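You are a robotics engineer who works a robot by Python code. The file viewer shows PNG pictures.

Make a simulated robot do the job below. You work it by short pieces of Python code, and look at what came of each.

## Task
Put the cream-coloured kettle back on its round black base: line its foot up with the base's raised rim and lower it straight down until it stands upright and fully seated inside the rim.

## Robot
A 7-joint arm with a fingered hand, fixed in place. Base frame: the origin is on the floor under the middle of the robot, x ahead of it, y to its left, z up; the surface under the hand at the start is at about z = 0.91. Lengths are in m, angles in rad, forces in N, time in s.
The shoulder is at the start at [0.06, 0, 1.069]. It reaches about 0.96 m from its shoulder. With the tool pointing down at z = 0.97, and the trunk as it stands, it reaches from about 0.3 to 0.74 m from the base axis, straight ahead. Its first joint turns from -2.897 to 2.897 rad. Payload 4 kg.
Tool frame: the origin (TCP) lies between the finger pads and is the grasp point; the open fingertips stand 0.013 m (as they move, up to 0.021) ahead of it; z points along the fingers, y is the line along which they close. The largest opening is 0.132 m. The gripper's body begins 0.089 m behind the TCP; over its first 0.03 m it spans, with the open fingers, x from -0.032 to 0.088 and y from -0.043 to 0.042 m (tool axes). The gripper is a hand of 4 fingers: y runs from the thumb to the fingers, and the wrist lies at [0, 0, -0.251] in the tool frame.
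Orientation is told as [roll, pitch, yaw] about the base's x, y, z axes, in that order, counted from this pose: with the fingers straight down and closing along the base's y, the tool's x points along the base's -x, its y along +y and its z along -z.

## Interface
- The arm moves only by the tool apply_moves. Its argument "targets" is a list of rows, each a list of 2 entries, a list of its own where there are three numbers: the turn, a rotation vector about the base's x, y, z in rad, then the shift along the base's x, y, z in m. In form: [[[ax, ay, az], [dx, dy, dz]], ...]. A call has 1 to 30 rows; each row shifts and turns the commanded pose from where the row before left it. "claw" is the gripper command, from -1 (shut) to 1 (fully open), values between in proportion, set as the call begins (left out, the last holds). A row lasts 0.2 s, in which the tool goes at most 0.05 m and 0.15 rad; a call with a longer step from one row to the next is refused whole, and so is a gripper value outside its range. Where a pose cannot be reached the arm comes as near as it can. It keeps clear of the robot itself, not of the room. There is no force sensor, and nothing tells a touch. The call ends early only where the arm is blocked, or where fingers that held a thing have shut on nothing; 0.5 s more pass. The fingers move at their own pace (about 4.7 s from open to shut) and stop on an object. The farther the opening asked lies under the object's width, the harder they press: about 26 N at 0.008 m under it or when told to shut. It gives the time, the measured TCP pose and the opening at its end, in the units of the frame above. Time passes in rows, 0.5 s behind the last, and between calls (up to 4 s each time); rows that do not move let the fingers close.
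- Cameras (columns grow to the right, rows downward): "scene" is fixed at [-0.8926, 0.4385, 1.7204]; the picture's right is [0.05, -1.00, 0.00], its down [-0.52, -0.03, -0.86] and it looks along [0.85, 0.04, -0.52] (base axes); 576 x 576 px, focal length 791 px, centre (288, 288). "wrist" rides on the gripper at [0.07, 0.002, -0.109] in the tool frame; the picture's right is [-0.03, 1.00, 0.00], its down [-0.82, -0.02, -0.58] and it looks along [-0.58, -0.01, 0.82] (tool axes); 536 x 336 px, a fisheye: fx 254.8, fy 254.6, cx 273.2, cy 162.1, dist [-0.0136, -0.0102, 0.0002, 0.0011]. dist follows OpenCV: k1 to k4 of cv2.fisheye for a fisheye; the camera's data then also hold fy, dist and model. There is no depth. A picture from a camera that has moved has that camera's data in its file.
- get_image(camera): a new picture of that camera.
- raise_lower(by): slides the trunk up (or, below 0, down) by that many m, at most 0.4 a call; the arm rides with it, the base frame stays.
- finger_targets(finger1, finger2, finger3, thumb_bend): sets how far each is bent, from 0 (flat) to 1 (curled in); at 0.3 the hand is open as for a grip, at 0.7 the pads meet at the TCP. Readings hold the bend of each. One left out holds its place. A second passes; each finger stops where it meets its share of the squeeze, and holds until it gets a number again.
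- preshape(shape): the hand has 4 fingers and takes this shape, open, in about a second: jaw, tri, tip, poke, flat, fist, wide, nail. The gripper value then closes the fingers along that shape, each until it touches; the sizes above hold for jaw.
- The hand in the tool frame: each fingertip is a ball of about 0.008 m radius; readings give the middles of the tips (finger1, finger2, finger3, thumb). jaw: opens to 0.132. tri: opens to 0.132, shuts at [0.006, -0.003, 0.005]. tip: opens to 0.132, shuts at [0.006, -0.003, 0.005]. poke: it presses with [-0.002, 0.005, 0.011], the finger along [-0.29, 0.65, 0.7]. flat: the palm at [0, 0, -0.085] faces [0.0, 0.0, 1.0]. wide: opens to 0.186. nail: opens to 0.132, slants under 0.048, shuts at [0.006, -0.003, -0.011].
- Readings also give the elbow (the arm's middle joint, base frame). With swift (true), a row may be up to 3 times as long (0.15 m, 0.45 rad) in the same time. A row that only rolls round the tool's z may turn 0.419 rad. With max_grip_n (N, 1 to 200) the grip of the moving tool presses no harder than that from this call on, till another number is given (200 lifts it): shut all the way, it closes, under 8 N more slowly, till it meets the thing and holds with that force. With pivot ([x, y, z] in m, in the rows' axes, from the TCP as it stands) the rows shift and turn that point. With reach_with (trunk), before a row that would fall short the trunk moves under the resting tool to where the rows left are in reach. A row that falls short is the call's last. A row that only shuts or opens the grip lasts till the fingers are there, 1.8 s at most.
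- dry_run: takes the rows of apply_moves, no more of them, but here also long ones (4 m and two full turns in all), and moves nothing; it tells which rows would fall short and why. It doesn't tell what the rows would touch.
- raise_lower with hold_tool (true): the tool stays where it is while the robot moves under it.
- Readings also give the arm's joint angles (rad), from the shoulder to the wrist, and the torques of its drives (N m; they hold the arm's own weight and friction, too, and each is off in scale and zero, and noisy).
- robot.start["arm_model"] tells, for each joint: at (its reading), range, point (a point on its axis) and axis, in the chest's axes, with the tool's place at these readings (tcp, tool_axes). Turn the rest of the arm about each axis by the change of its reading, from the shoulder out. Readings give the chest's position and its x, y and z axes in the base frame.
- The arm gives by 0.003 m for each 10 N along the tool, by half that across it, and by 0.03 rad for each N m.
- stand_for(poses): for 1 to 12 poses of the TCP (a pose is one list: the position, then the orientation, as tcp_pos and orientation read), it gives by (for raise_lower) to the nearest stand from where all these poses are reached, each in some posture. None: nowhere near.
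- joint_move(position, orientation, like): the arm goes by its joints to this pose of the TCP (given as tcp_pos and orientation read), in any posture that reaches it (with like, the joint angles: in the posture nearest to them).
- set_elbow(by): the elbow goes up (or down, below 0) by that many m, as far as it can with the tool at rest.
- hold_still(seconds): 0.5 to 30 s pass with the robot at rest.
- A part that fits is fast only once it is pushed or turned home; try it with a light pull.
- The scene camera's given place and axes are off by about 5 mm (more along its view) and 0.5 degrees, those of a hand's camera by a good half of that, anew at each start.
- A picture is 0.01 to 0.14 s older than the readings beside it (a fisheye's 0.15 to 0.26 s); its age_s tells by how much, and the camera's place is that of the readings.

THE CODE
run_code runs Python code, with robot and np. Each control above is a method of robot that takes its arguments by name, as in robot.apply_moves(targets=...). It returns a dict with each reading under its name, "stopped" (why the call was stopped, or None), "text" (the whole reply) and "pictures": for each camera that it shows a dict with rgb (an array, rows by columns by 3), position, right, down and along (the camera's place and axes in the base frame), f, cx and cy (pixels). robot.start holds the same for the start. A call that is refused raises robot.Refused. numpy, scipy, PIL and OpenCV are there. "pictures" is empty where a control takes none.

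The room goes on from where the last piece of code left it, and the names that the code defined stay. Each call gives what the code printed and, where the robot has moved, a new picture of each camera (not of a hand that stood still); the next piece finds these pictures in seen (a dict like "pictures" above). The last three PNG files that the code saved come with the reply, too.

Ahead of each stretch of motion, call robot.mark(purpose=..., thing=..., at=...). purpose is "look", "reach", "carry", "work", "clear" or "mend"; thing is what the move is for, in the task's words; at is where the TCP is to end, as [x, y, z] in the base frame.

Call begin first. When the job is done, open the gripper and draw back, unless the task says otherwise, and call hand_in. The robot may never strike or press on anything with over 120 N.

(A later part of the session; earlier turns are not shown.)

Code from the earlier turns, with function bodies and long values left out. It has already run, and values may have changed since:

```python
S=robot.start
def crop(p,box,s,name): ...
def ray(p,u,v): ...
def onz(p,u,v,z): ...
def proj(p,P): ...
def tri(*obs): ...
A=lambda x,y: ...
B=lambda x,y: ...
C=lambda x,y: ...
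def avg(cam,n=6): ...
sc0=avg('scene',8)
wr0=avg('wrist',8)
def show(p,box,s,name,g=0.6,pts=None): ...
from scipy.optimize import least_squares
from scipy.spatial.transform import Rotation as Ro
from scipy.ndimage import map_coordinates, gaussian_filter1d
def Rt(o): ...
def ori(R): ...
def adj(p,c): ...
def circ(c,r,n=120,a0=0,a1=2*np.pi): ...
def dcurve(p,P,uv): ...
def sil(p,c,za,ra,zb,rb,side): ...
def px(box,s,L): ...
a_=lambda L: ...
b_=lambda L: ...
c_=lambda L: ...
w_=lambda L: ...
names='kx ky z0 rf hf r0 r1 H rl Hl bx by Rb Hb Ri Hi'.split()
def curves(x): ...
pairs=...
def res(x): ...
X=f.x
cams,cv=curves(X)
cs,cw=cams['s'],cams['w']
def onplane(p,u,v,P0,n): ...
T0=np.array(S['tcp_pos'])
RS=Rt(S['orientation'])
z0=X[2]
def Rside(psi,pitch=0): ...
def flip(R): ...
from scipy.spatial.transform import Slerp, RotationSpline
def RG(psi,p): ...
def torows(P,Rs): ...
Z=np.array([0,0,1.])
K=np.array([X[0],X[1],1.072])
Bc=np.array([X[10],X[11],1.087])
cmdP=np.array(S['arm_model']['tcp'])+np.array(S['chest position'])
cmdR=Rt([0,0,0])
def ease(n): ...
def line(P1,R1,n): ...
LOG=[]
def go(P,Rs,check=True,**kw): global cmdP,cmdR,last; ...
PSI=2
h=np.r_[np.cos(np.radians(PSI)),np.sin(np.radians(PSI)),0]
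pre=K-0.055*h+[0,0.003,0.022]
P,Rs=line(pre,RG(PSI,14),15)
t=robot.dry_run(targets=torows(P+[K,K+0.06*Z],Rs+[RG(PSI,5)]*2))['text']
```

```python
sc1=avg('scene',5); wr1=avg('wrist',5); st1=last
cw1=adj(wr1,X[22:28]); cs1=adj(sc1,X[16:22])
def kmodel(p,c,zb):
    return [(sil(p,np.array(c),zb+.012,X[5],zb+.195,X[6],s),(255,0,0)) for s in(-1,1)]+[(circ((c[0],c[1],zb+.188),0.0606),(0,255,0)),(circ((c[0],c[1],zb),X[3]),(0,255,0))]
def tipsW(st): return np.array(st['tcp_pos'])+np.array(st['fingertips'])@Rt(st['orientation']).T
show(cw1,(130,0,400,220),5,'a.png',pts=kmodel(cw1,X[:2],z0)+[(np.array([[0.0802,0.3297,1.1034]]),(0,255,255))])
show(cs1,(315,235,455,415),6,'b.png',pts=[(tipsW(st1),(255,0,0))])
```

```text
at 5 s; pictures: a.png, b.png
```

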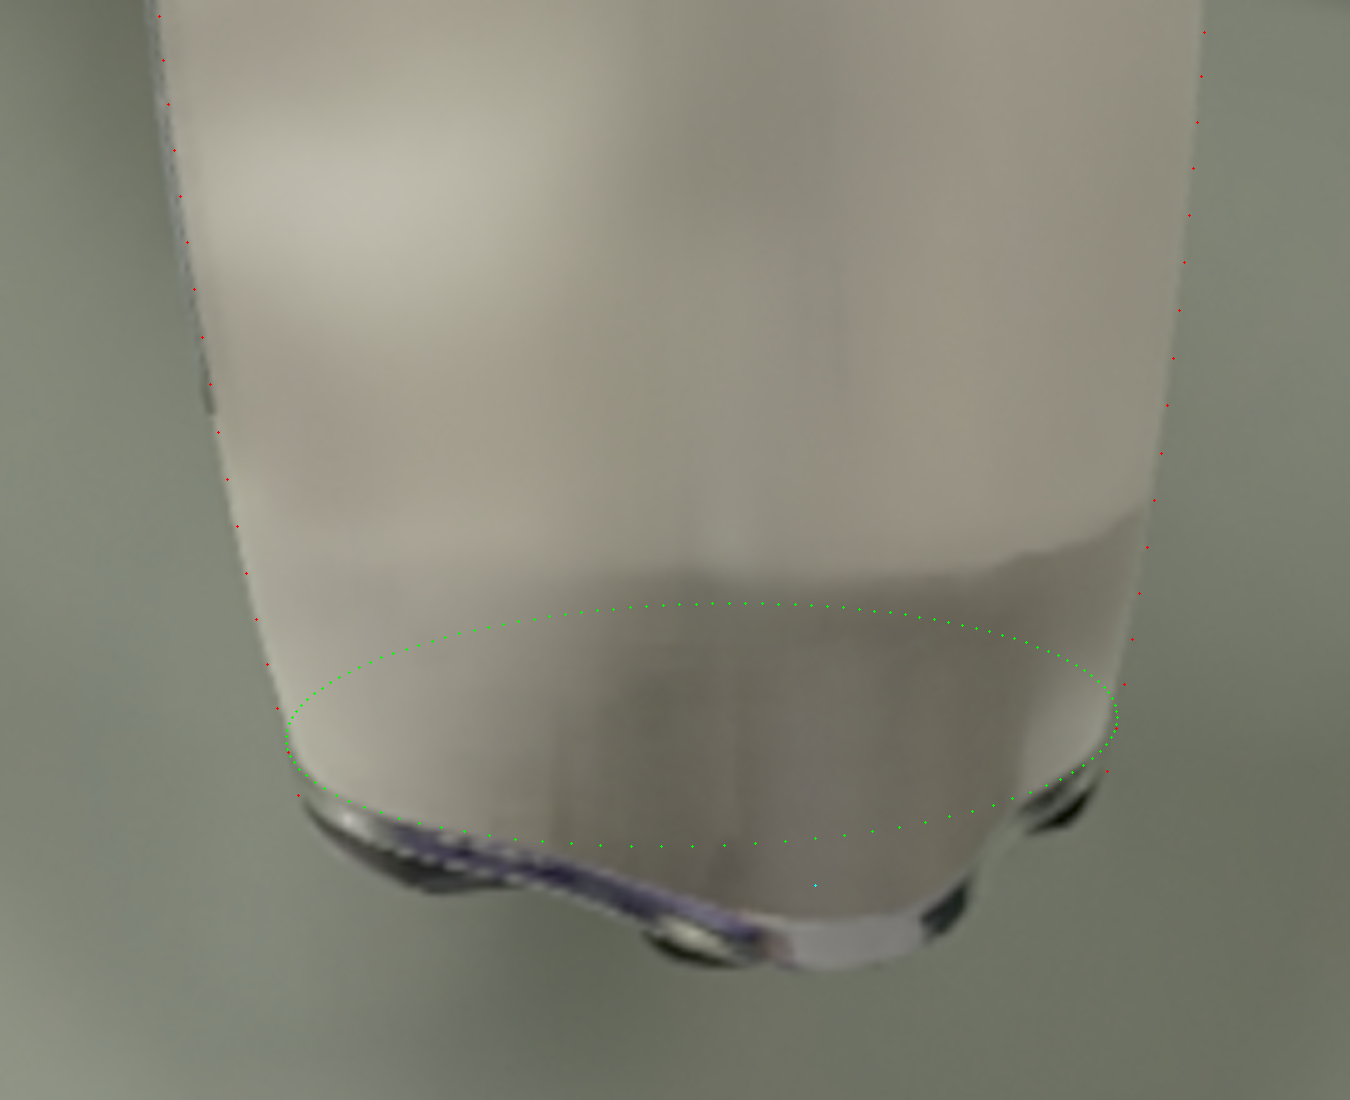

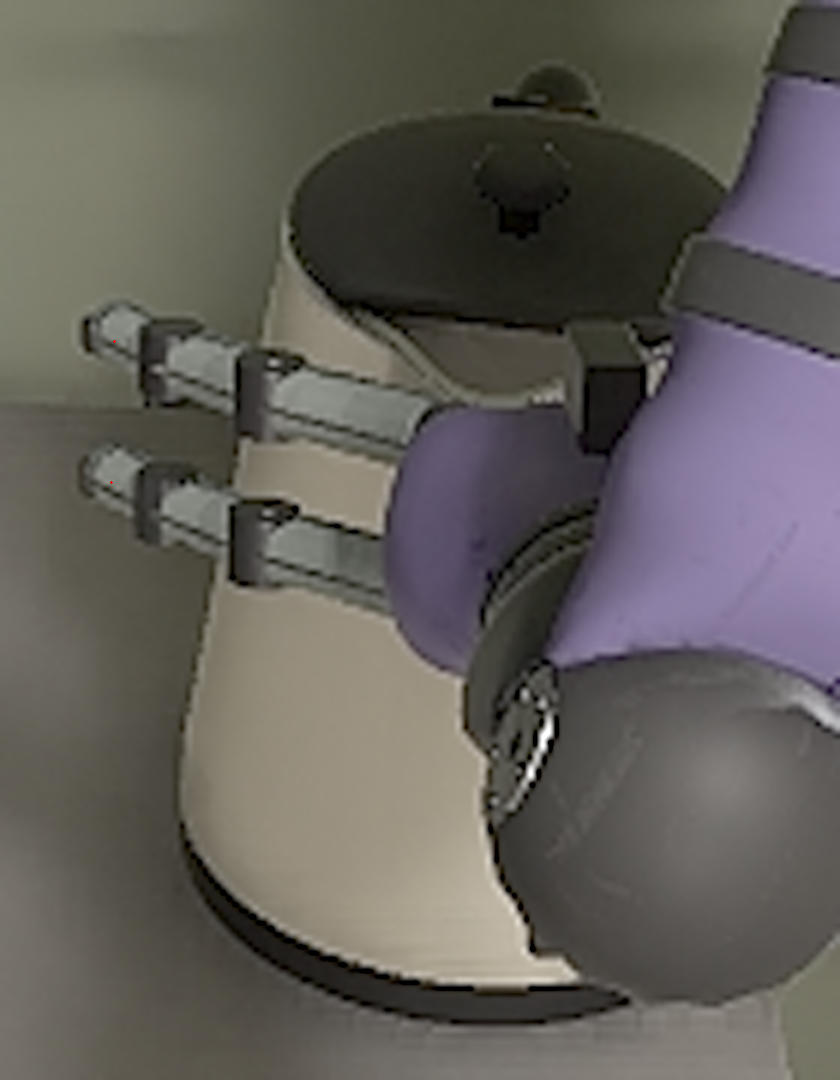

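```python
def edges(p,P,w=4,sign=0,ch=None,smooth=0.5):
    # subpixel edges along the normals of the projected curve P
    img=p.get('f32',p['rgb'].astype(np.float32)); g=img.mean(2) if ch is None else img@np.array(ch,float)
    Q=proj(p,P); T=np.gradient(Q,axis=0); T/=np.linalg.norm(T,axis=1)[:,None]; N=np.c_[-T[:,1],T[:,0]]; s=np.arange(-w,w+.01,.1); out=[]
    for q,n,t in zip(Q,N,T):
        if not(3<q[0]<g.shape[1]-4 and 2<q[1]<g.shape[0]-3): continue
        pr=np.mean([map_coordinates(g,[(q+t*k)[1]+s*n[1],(q+t*k)[0]+s*n[0]],order=1,mode='nearest') for k in(-1.5,-.75,0,.75,1.5)],0)
        d=gaussian_filter1d(pr,smooth*10,order=1)*10; d=np.abs(d) if sign==0 else d*sign; i=np.argmax(d); out.append(np.r_[q+s[i]*n,s[i],d[i]])
    return np.array(out)
E1={s:edges(cw1,sil(cw1,X[:2],z0+.012,X[5],z0+.195,X[6],s)[(18 if s==1 else 0):-3],ch=[1,0,0]) for s in(-1,1)}
for s in E1: print(s,E1[s].round(1)[::3])
d_=lambda L:px((130,0),5,L); e_=lambda L:px((315,235),6,L)
def res2(x):
    r=[res(x[:28])]; c1=adj(wr1,x[22:28]); s_=adj(sc0,x[16:22]); w0=adj(wr0,x[22:28])
    for s in E1: r.append(dcurve(c1,sil(c1,x[:2],x[2]+.012,x[5],x[2]+.195,x[6],s),E1[s][::2,:2])/1.0)
    sp=x[28:31]
    r+= [(proj(c1,sp)-d_([(835,945)])).ravel()/2,(proj(s_,sp)[0]-pairs[0][0])/1,(proj(w0,sp)[0]-pairs[0][1])/1.5]
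    r.append((proj(s_,tipsW(st1)[:2])-e_([(108,476),(110,335)])).ravel()/1.0)
    return np.concatenate(r)
f2=least_squares(res2,np.r_[X,0.08,0.33,1.105],x_scale=0.01,loss='soft_l1',f_scale=1.5); X2=f2.x
print(dict(zip(names,X2.round(4)))); print(X2[16:].round(4))
show(sc1,(360,220,520,420),5,'a.png')
```

```text
-1 [[369.7   5.9   0.6  10.5]
 [367.6  33.2   0.7   7. ]
 [364.7  61.5   0.7   7.9]
 [360.9  90.    0.9   9.3]
 [356.7 118.2   0.8   4.7]]
1 [[168.7  57.4  -0.3  17.9]
 [172.7  86.1   0.6  18.4]
 [178.6 114.2   0.3  22.8]]
{'kx': np.float64(0.1543), 'ky': np.float64(0.3194), 'z0': np.float64(0.914), 'rf': np.float64(0.0776), 'hf': np.float64(0.0126), 'r0': np.float64(0.0792), 'r1': np.float64(0.06), 'H': np.float64(0.195), 'rl': np.float64(0.059), 'Hl': np.float64(0.1978), 'bx': np.float64(0.1391), 'by': np.float64(0.7364), 'Rb': np.float64(0.0893), 'Hb': np.float64(0.0217), 'Ri': np.float64(0.079), 'Hi': np.float64(0.0149)}
[-1.6000e-03  4.4000e-03 -5.0000e-04 -3.2000e-03 -5.0000e-04 -7.7000e-03
 -4.0000e-04  6.0000e-04 -1.2000e-03 -9.0000e-04  1.9000e-03 -1.3000e-03
  7.5900e-02  3.3040e-01  1.1066e+00]
at 5 s; pictures: a.png
```

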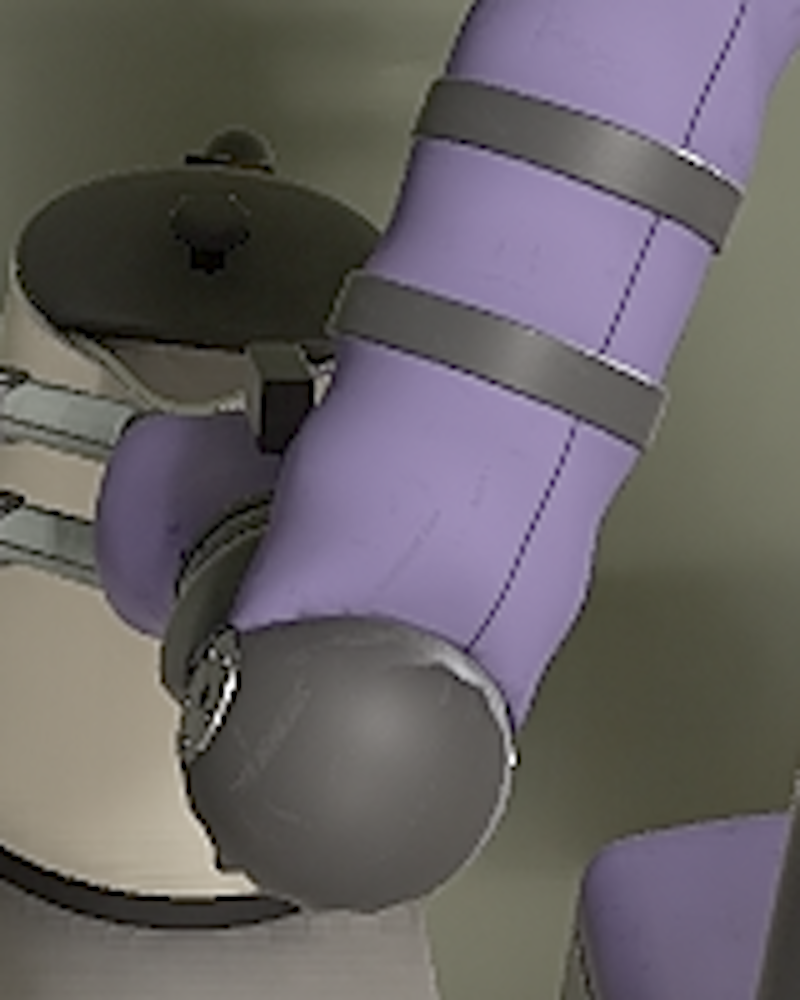

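```python
X=X2; z0=X[2]
G=np.array([X[0],X[1],1.0745])-0.003*h
P,Rs=line(G+[0.0005,0.0002,0],RG(PSI,2),6)
robot.mark(purpose='reach',thing='cream-coloured kettle',at=G.round(3).tolist())
r=go(P,Rs,claw=0.66)
if r and not r['stopped'] and np.linalg.norm(np.array(r['tcp_pos'])-G)<0.003:
    st2=r; wr2=r['pictures']['wrist']; sc2=r['pictures']['scene']
    go([cmdP]*3,[cmdR]*3,check=False,claw=-1)
```

```text
t: 6.8
tcp_pos: [0.1508, 0.3192, 1.0739]
orientation: [0.085, -1.538, -0.051]
finger_gap: 0.1531
shape: wide
bend: [0.2, 0.2, 0.2, 0.14]
fingertips: [[0.0181, 0.085, -0.0011], [-0.0178, 0.0851, -0.0015], [-0.0177, -0.0853, -0.0008], [0.0187, -0.0844, -0.002]]
joint angles: [-1.749, 0.501, 0.344, 2.321, -1.178, 1.827, 1.326]
joint torques: [-0.03, -12.45, 1.09, -2.96, -0.27, 1.3, -0.11]
elbow: [0.0127, 0.2016, 1.3777]
joints allow a turn about the tool's z of: [0.0, -4.363]
trunk travel left (down, up): [-0.514, 0.076]
chest position: [0.0006, 0.0005, 1.0696]
chest axes: [[1.0, 0.0, 0.0], [0.0, 1.0, -0.0003], [0.0, 0.0003, 1.0]]
err [-0.001  -0.0003 -0.0006] [ 0.0029 -0.0021 -0.001 ]
Traceback (most recent call last):
  File "code10", line 8, in <module>
    st2=r; wr2=r['pictures']['wrist']; sc2=r['pictures']['scene']
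               ~~~~~~~~~~~~~^^^^^^^^^
KeyError: 'wrist'
at 7 s; pictures: scene, wrist
```

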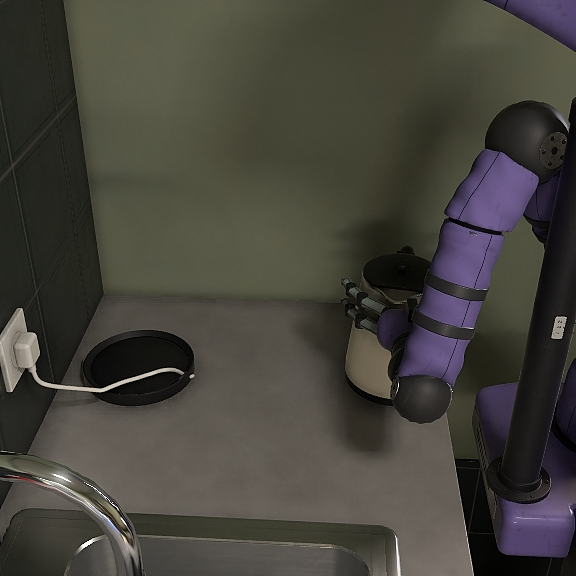

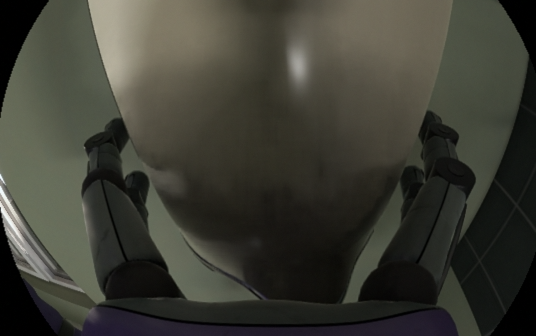

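```python
st2=last; sc2=avg('scene',3); wr2=avg('wrist',3)
go([cmdP]*3,[cmdR]*3,check=False,claw=-1)
st3=last; sc3=avg('scene',3); wr3=avg('wrist',3)
c=adj(wr3,X[22:28]); show(c,(40,0,500,336),3,'a.png',pts=kmodel(c,X[:2],z0))
c=adj(sc3,X[16:22]); show(c,(315,235,455,415),6,'b.png',pts=kmodel(c,X[:2],z0))
```

```text
t: 9.2
tcp_pos: [0.1508, 0.3193, 1.0744]
orientation: [0.086, -1.535, -0.055]
finger_gap: 0.1187
shape: wide
bend: [0.32, 0.35, 0.37, 0.34]
fingertips: [[0.0178, 0.0703, 0.005], [-0.0182, 0.0662, 0.006], [-0.0182, -0.0617, 0.0065], [0.0181, -0.0673, 0.0055]]
joint angles: [-1.747, 0.497, 0.346, 2.321, -1.176, 1.824, 1.323]
joint torques: [0.29, -12.05, 1.04, -2.96, -0.02, 0.98, -0.11]
elbow: [0.0084, 0.2015, 1.3789]
joints allow a turn about the tool's z of: [0.0, -4.363]
trunk travel left (down, up): [-0.514, 0.076]
chest position: [0.0007, 0.0004, 1.0697]
chest axes: [[1.0, 0.0, -0.0001], [0.0, 1.0, -0.0002], [0.0001, 0.0002, 1.0]]
err [-0.001  -0.0002 -0.0001] [ 0.003   0.0009 -0.004 ]
at 9 s; pictures: scene, wrist, a.png, b.png
```

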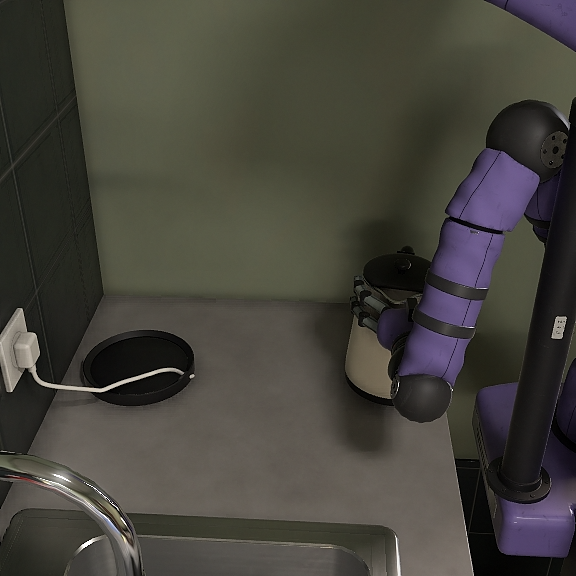

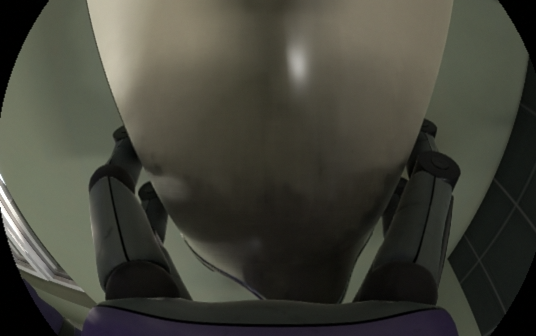

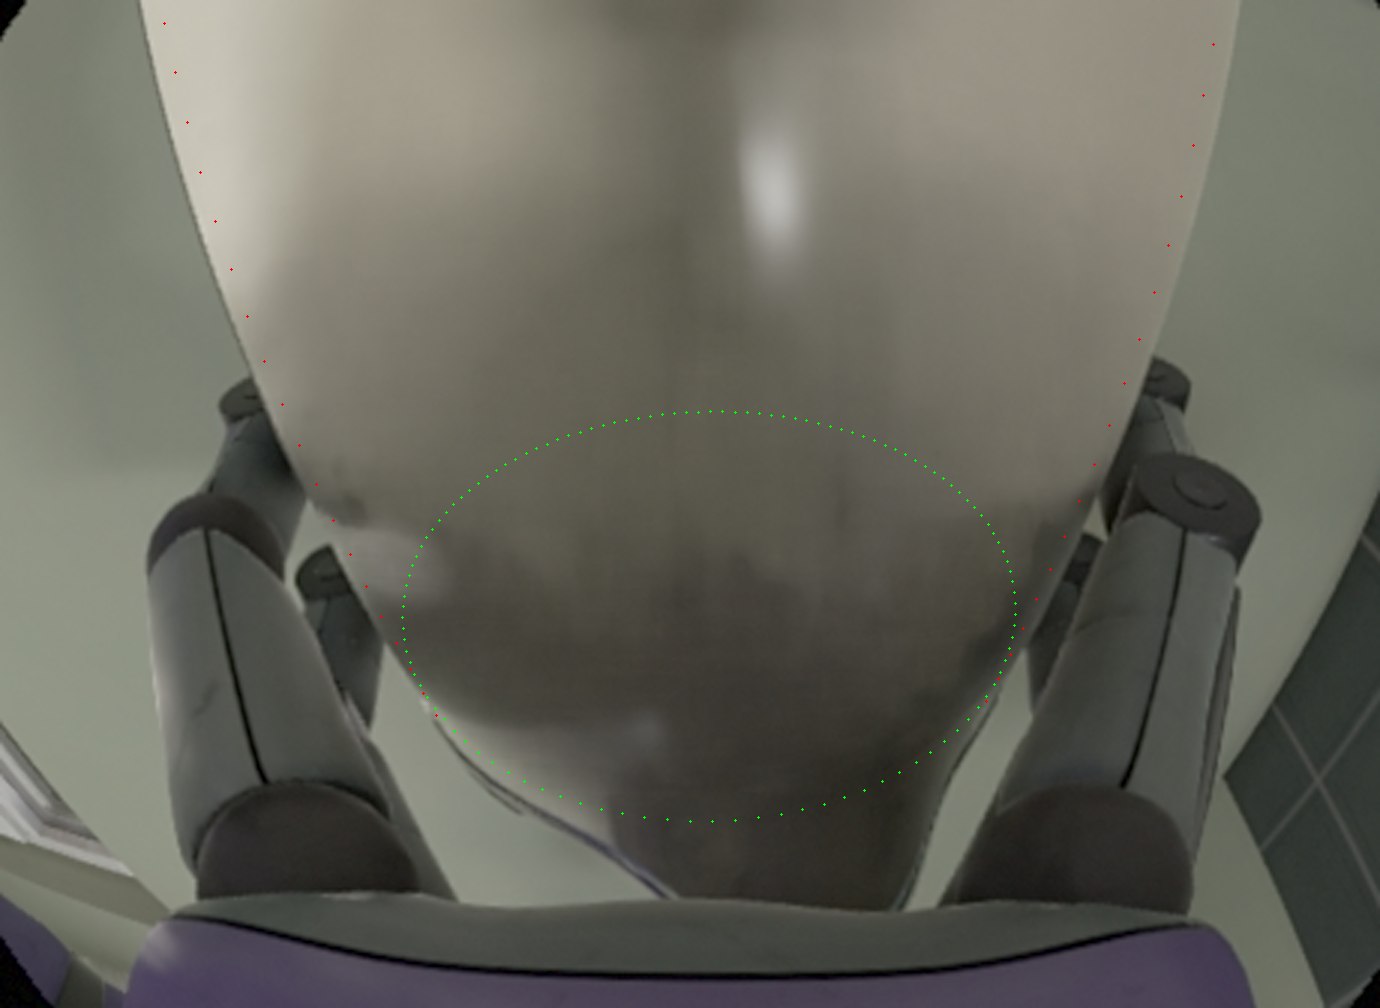

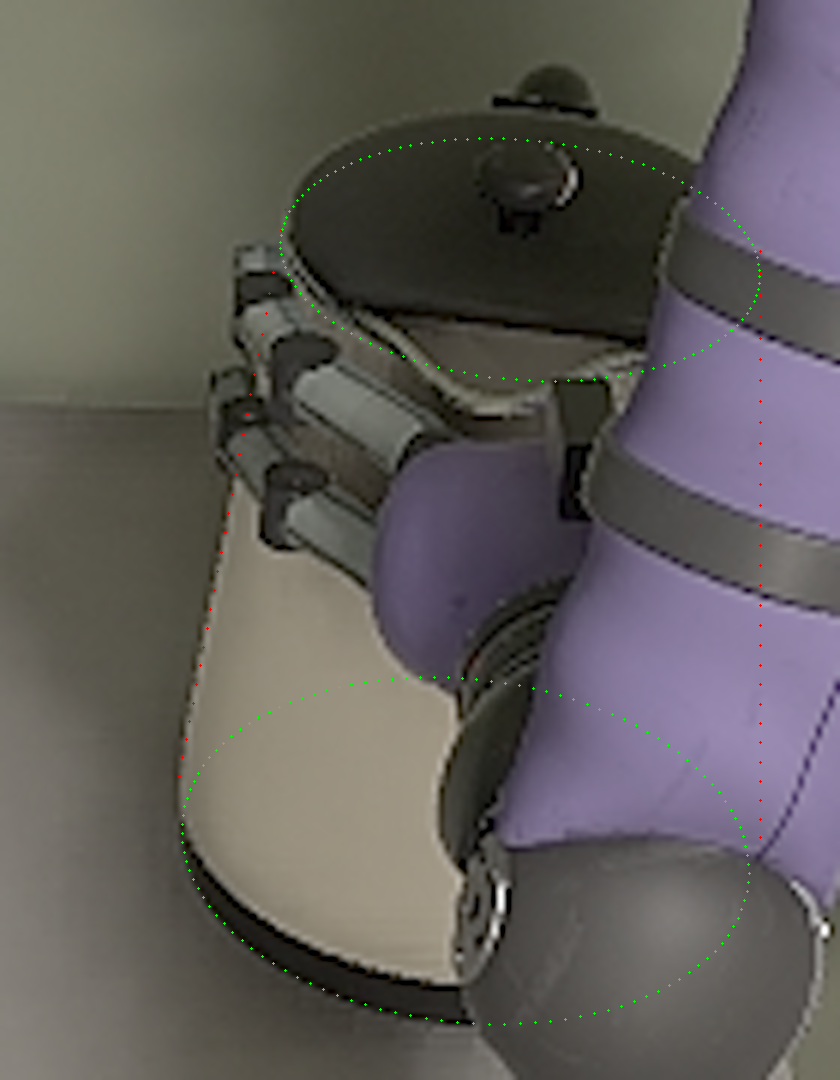

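```python
robot.mark(purpose='carry',thing='cream-coloured kettle',at=[0.137,0.736,1.09])
Gc=cmdP.copy(); GR=cmdR.copy()
P,Rs=line(cmdP+0.02*Z,cmdR,5)
go(P,Rs)
st4=last; sc4=avg('scene',3); wr4=avg('wrist',3)
show(wr4,(40,0,500,336),3,'a.png')
c=adj(sc4,X[16:22]); show(c,(315,235,455,415),6,'b.png',pts=kmodel(c,X[:2],z0+st4['tcp_pos'][2]-st3['tcp_pos'][2]))
```

```text
t: 10.6
tcp_pos: [0.1516, 0.32, 1.0938]
orientation: [0.067, -1.528, -0.034]
finger_gap: 0.1183
shape: wide
bend: [0.32, 0.35, 0.37, 0.34]
fingertips: [[0.0178, 0.0703, 0.005], [-0.0182, 0.0662, 0.006], [-0.0182, -0.0617, 0.0065], [0.0193, -0.0668, 0.0056]]
joint angles: [-1.709, 0.442, 0.386, 2.32, -1.183, 1.845, 1.265]
joint torques: [-0.26, -14.69, -0.81, -4.25, -1.5, 5.61, -0.08]
elbow: [0.0185, 0.1881, 1.3882]
joints allow a turn about the tool's z of: [0.0, -4.189]
trunk travel left (down, up): [-0.514, 0.076]
chest position: [0.0009, 0.0007, 1.0697]
chest axes: [[1.0, 0.0, -0.0003], [0.0, 1.0, -0.0005], [0.0003, 0.0005, 1.0]]
err [-0.0002  0.0005 -0.0007] [ 0.0026  0.0079 -0.002 ]
at 11 s; pictures: scene, wrist, a.png, b.png
```

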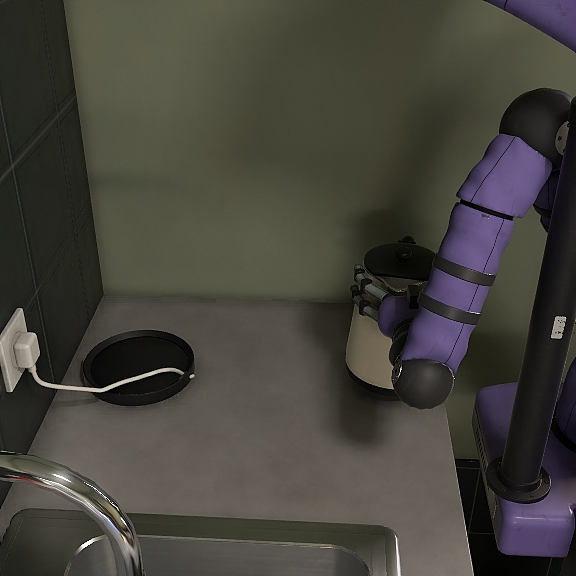

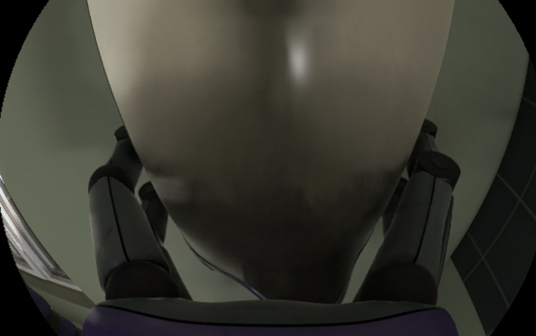

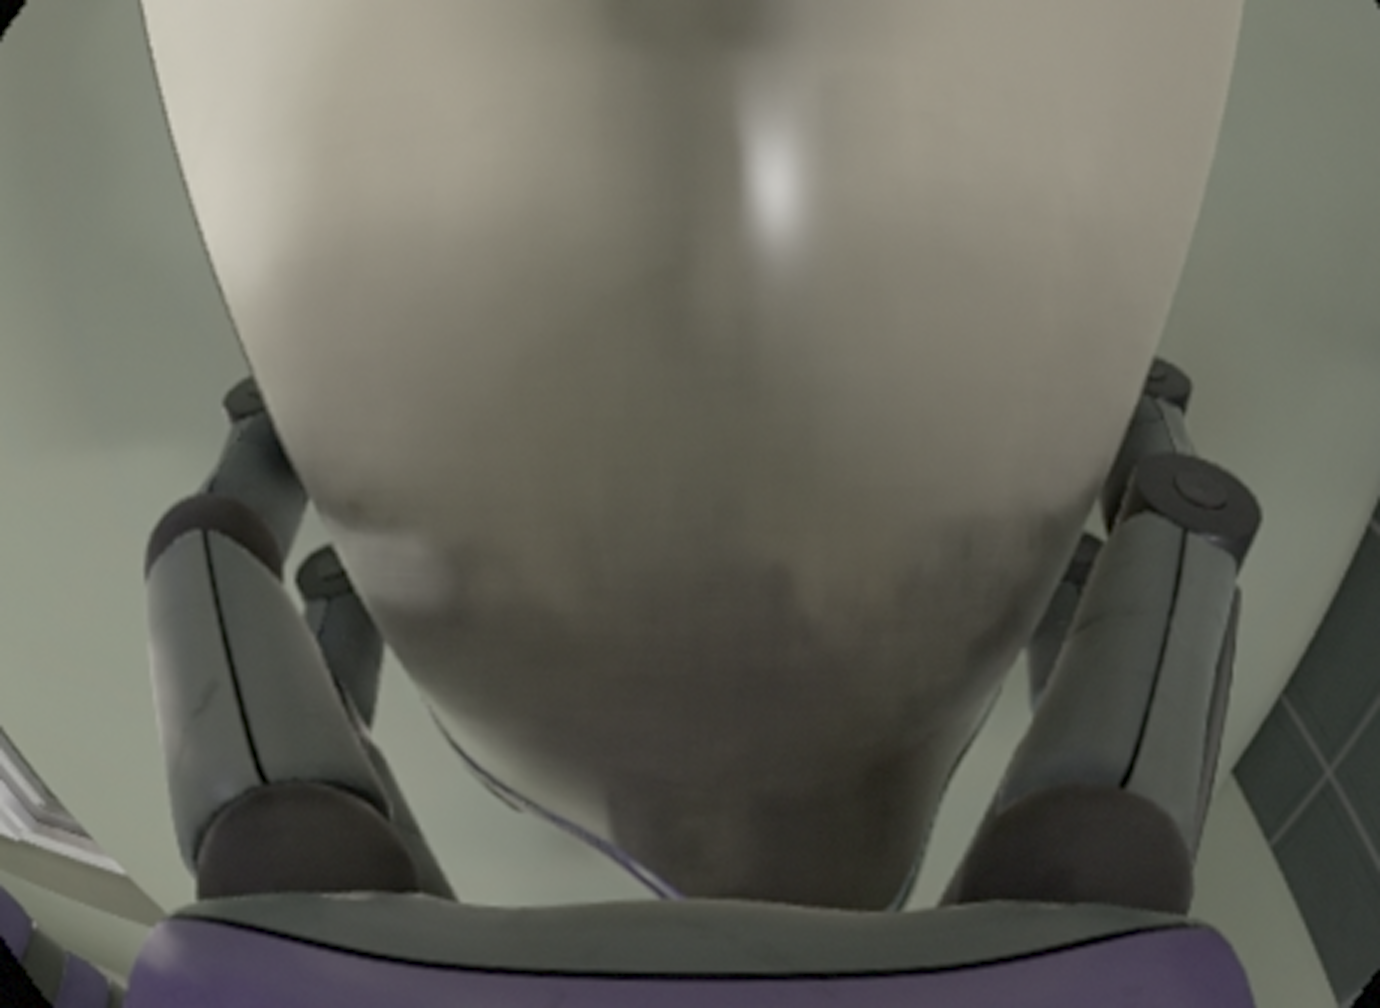

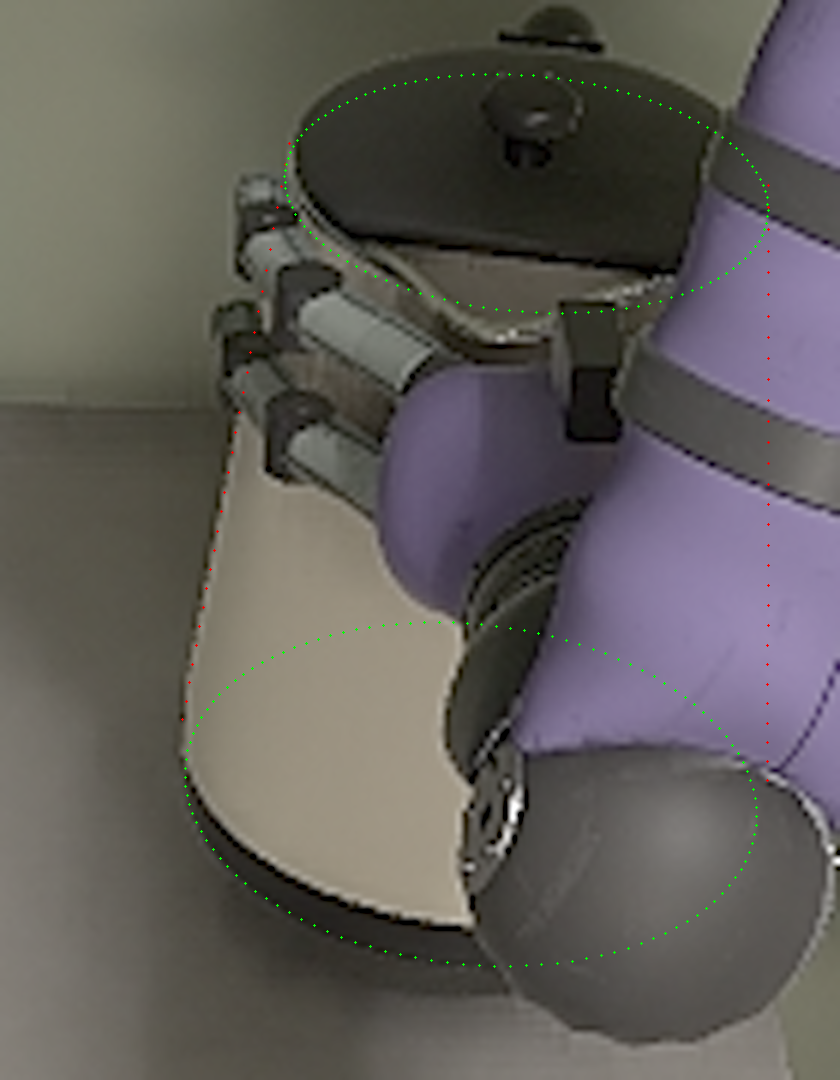

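```python
n=18; t=np.linspace(0,1,n+1); s=ease(n); u=np.clip(t/0.5,0,1); sz=3*u**2-2*u**3
tgt=np.array([0.1373,0.7352,1.128])
P=[np.r_[cmdP[:2]+(tgt-cmdP)[:2]*a,cmdP[2]+(tgt-cmdP)[2]*b] for a,b in zip(s,sz)]
Rs=[RG(PSI+50*a,2-0.4*a) for a in s]
print(robot.dry_run(targets=torows(P+[tgt-0.045*Z],Rs+[Rs[-1]]))['text'])
go(P,Rs)
st5=last; sc5=avg('scene',6); wr5=avg('wrist',3)
c=adj(sc5,X[16:22]); show(c,(30,180,270,420),5,'b.png',pts=kmodel(c,X[10:12],z0+st5['tcp_pos'][2]-st3['tcp_pos'][2]))
```

```text
every row is in reach
fingertips at the last pose, as now bent (base frame): [[0.084, 0.781, 1.065], [0.089, 0.78, 1.101], [0.19, 0.701, 1.101], [0.193, 0.697, 1.064]]
t: 15.3
tcp_pos: [0.1374, 0.7344, 1.1287]
orientation: [-0.038, -1.538, 0.95]
finger_gap: 0.1183
shape: wide
bend: [0.32, 0.35, 0.37, 0.34]
fingertips: [[0.0178, 0.0703, 0.005], [-0.0182, 0.065, 0.0062], [-0.0182, -0.0617, 0.0065], [0.0193, -0.0668, 0.0056]]
joint angles: [-1.51, 0.723, 0.305, 1.59, -2.199, 1.124, 0.775]
joint torques: [-0.98, -26.56, 1.32, -11.99, -3.32, 4.12, -0.07]
elbow: [0.0639, 0.2697, 1.3231]
joints allow a turn about the tool's z of: [2.793, -2.793]
trunk travel left (down, up): [-0.514, 0.076]
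chest position: [0.0002, 0.0017, 1.0691]
chest axes: [[1.0, 0.0, -0.0003], [0.0, 1.0, -0.0013], [0.0003, 0.0013, 1.0]]
err [ 0.0001 -0.0008  0.0007] [-0.0046  0.002   0.0044]
at 15 s; pictures: scene, wrist, b.png
```

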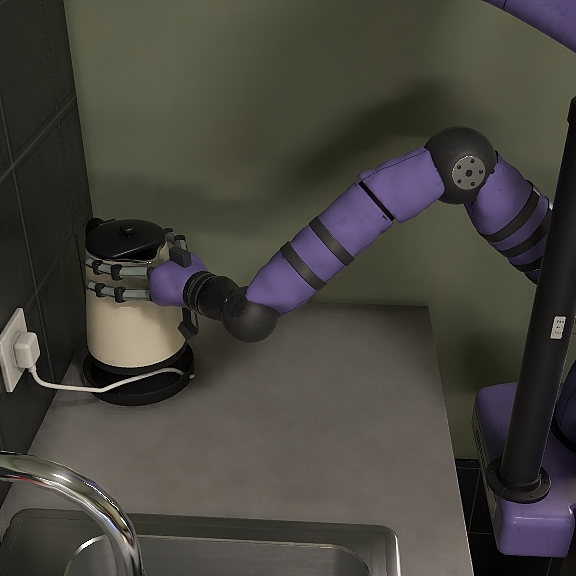

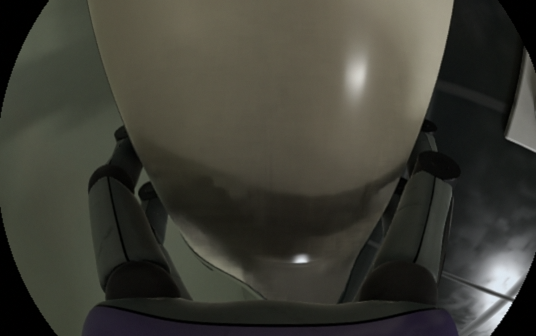

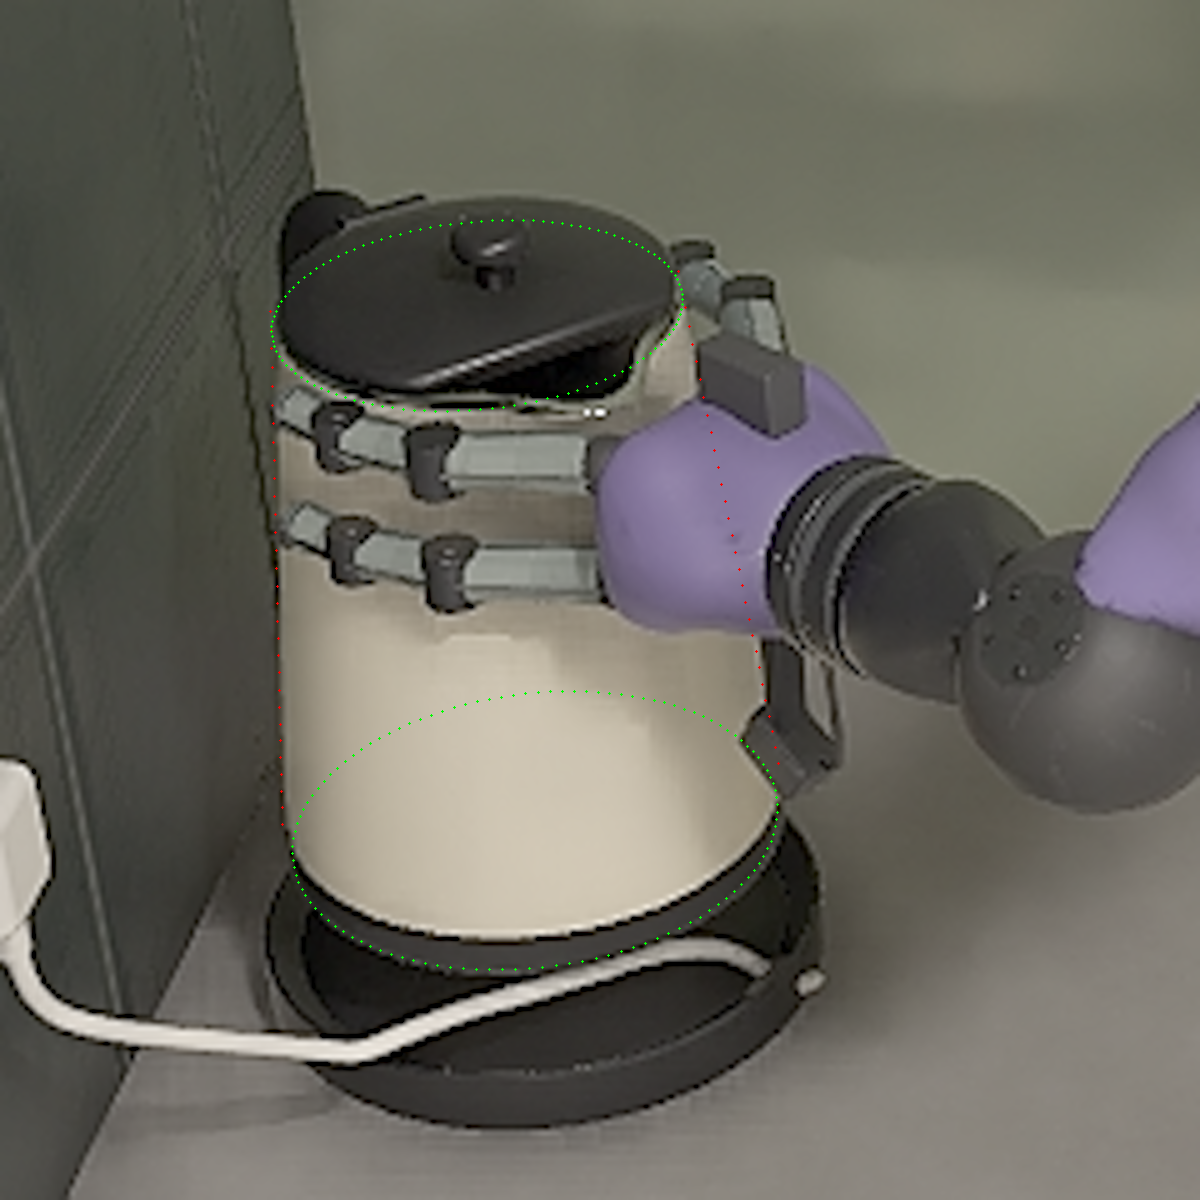

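```python
cs0=adj(sc0,X[16:22]); rad=np.radians
def fitc(p,E,c0,r,z,free_r=False):
    g=lambda x:dcurve(p,circ((x[0],x[1],z),x[2] if free_r else r,240),E[:,:2])
    f=least_squares(g,np.r_[c0,r] if free_r else np.array(c0),x_scale=.01,loss='soft_l1',f_scale=.3); return f.x.round(4),round(float(np.std(f.fun)),2)
zb=z0+X[4]
E=edges(cs0,circ((X[0],X[1],zb),0.0786,50,rad(105),rad(240)),w=2.5); k0=fitc(cs0,E,X[:2],0.0786,zb,True); print('start',k0); rb=k0[0][2]
El=edges(cs0,circ((X[0],X[1],z0+X[9]),X[8],40,rad(-90),rad(30)),w=2); print('lid start',fitc(cs0,El,X[:2],X[8],z0+X[9]))
Et=edges(cs0,circ((X[10],X[11],z0+X[13]),X[12],60,rad(-65),rad(100)),w=2.5); Eb=edges(cs0,circ((X[10],X[11],z0),X[12],40,rad(160),rad(250)),w=2.5)
print('rim top',fitc(cs0,Et,X[10:12],X[12],z0+X[13],True))
g=lambda x:np.r_[dcurve(cs0,circ((x[0],x[1],z0+x[3]),x[2],240),Et[:,:2]),dcurve(cs0,circ((x[0],x[1],z0),x[2],240),Eb[:,:2])]
fb=least_squares(g,X[10:14],x_scale=.01,loss='soft_l1',f_scale=.3); print('base',fb.x.round(4),np.std(fb.fun))
def meas(scn,dz):
    c=adj(scn,X[16:22])
    E=edges(c,circ((X[10],X[11],zb+dz),rb,50,rad(125),rad(262)),w=3); print('foot',fitc(c,E,X[10:12],rb,zb+dz),fitc(c,E,X[10:12],rb,zb+dz,True))
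    El=edges(c,circ((X[10],X[11],z0+X[9]+dz),X[8],40,rad(-70),rad(25)),w=2.5); print('lid',fitc(c,El,X[10:12],X[8],z0+X[9]+dz))
meas(sc5,st5['tcp_pos'][2]-st3['tcp_pos'][2]-0.0005)
dR=Rt(st5['orientation'])@Rt(st3['orientation']).T; print('axis by hand',(dR@Z).round(4))
a=np.dstack([wr3['f32'].mean(2),wr5['f32'].mean(2),wr5['f32'].mean(2)]); show({'f32':a,'rgb':a},(60,100,480,336),3,'a.png',0.5)
```

```text
start (array([0.1556, 0.3194, 0.0786]), 0.08)
lid start (array([0.1534, 0.3201]), 0.56)
rim top (array([0.1395, 0.737 , 0.0896]), 0.1)
base [0.1396 0.737  0.0896 0.0216] 0.0910772201514952
foot (array([0.1405, 0.7358]), 0.08) (array([0.1405, 0.7358, 0.0786]), 0.08)
lid (array([0.1385, 0.7366]), 0.2)
axis by hand [-5.2e-03  4.0e-04  1.0e+00]
at 15 s; pictures: a.png
```

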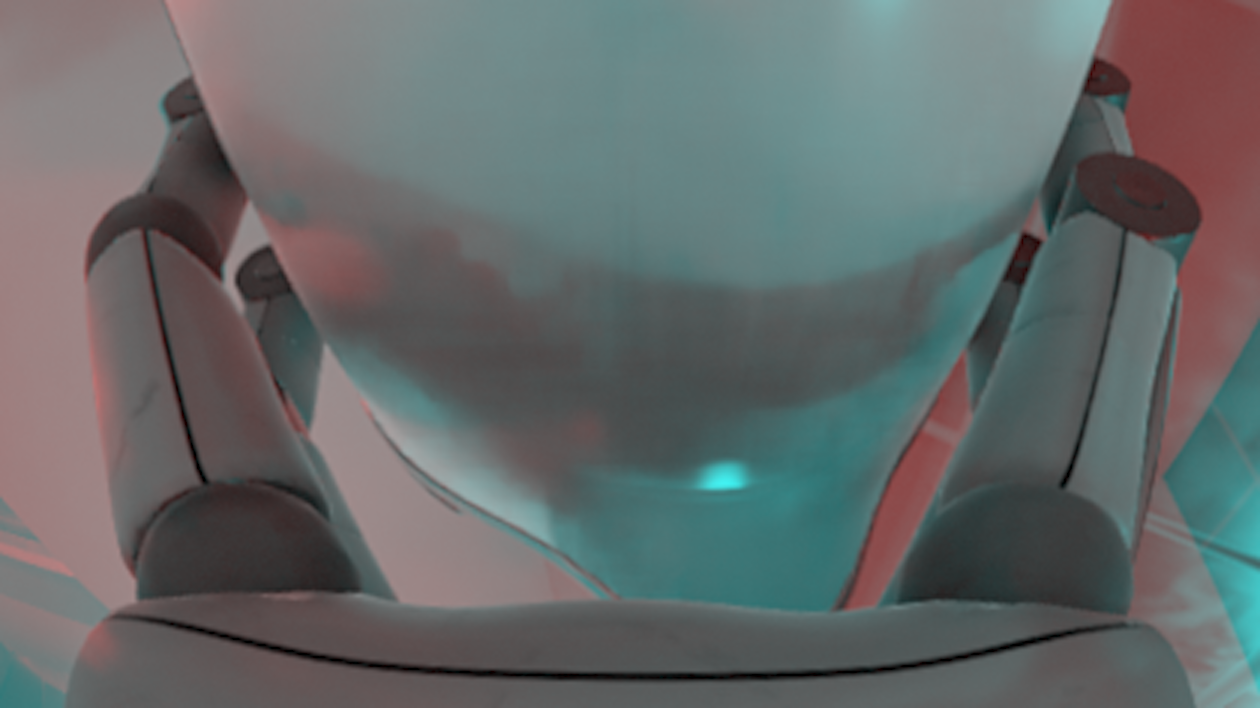

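```python
p0=cmdP.copy(); xy=p0[:2]+[-0.0009,0.0011]
zs=[1.126,1.120,1.112,1.105,1.0995,1.0955,1.0925,1.0905,1.089]
P=[p0]+[np.r_[xy,z] for z in zs]
robot.mark(purpose='carry',thing='cream-coloured kettle onto its base',at=P[-1].round(4).tolist())
go(P,[cmdR]*len(P))
st6=last; sc6=avg('scene',6); wr6=avg('wrist',3)
dz=st6['tcp_pos'][2]-st3['tcp_pos'][2]-0.0005; print(dz); meas(sc6,dz)
show(sc6,(60,290,220,420),7,'a.png',0.5)
```

```text
t: 17.6
tcp_pos: [0.137, 0.7362, 1.0959]
orientation: [0.446, -1.54, 0.458]
finger_gap: 0.1182
shape: wide
bend: [0.32, 0.35, 0.37, 0.34]
fingertips: [[0.0178, 0.0703, 0.005], [-0.0182, 0.065, 0.0062], [-0.0182, -0.0617, 0.0065], [0.0193, -0.0668, 0.0056]]
joint angles: [-1.517, 0.787, 0.297, 1.588, -2.238, 1.166, 0.845]
joint torques: [-0.44, -18.03, 1.42, -6.07, -1.08, 1.78, -0.27]
elbow: [0.0651, 0.2862, 1.304]
joints allow a turn about the tool's z of: [2.793, -2.443]
trunk travel left (down, up): [-0.514, 0.076]
chest position: [0.0011, 0.0014, 1.0697]
chest axes: [[1.0, 0.0, -0.0002], [0.0, 1.0, -0.0007], [0.0002, 0.0007, 1.0]]
err [ 0.0006 -0.0001  0.0069] [ 0.0083  0.0104 -0.0038]
0.021000000000000074
foot (array([0.1404, 0.7385]), 0.15) (array([0.1417, 0.7389, 0.0796]), 0.07)
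lid (array([0.1388, 0.7382]), 0.18)
at 18 s; pictures: scene, wrist, a.png
```

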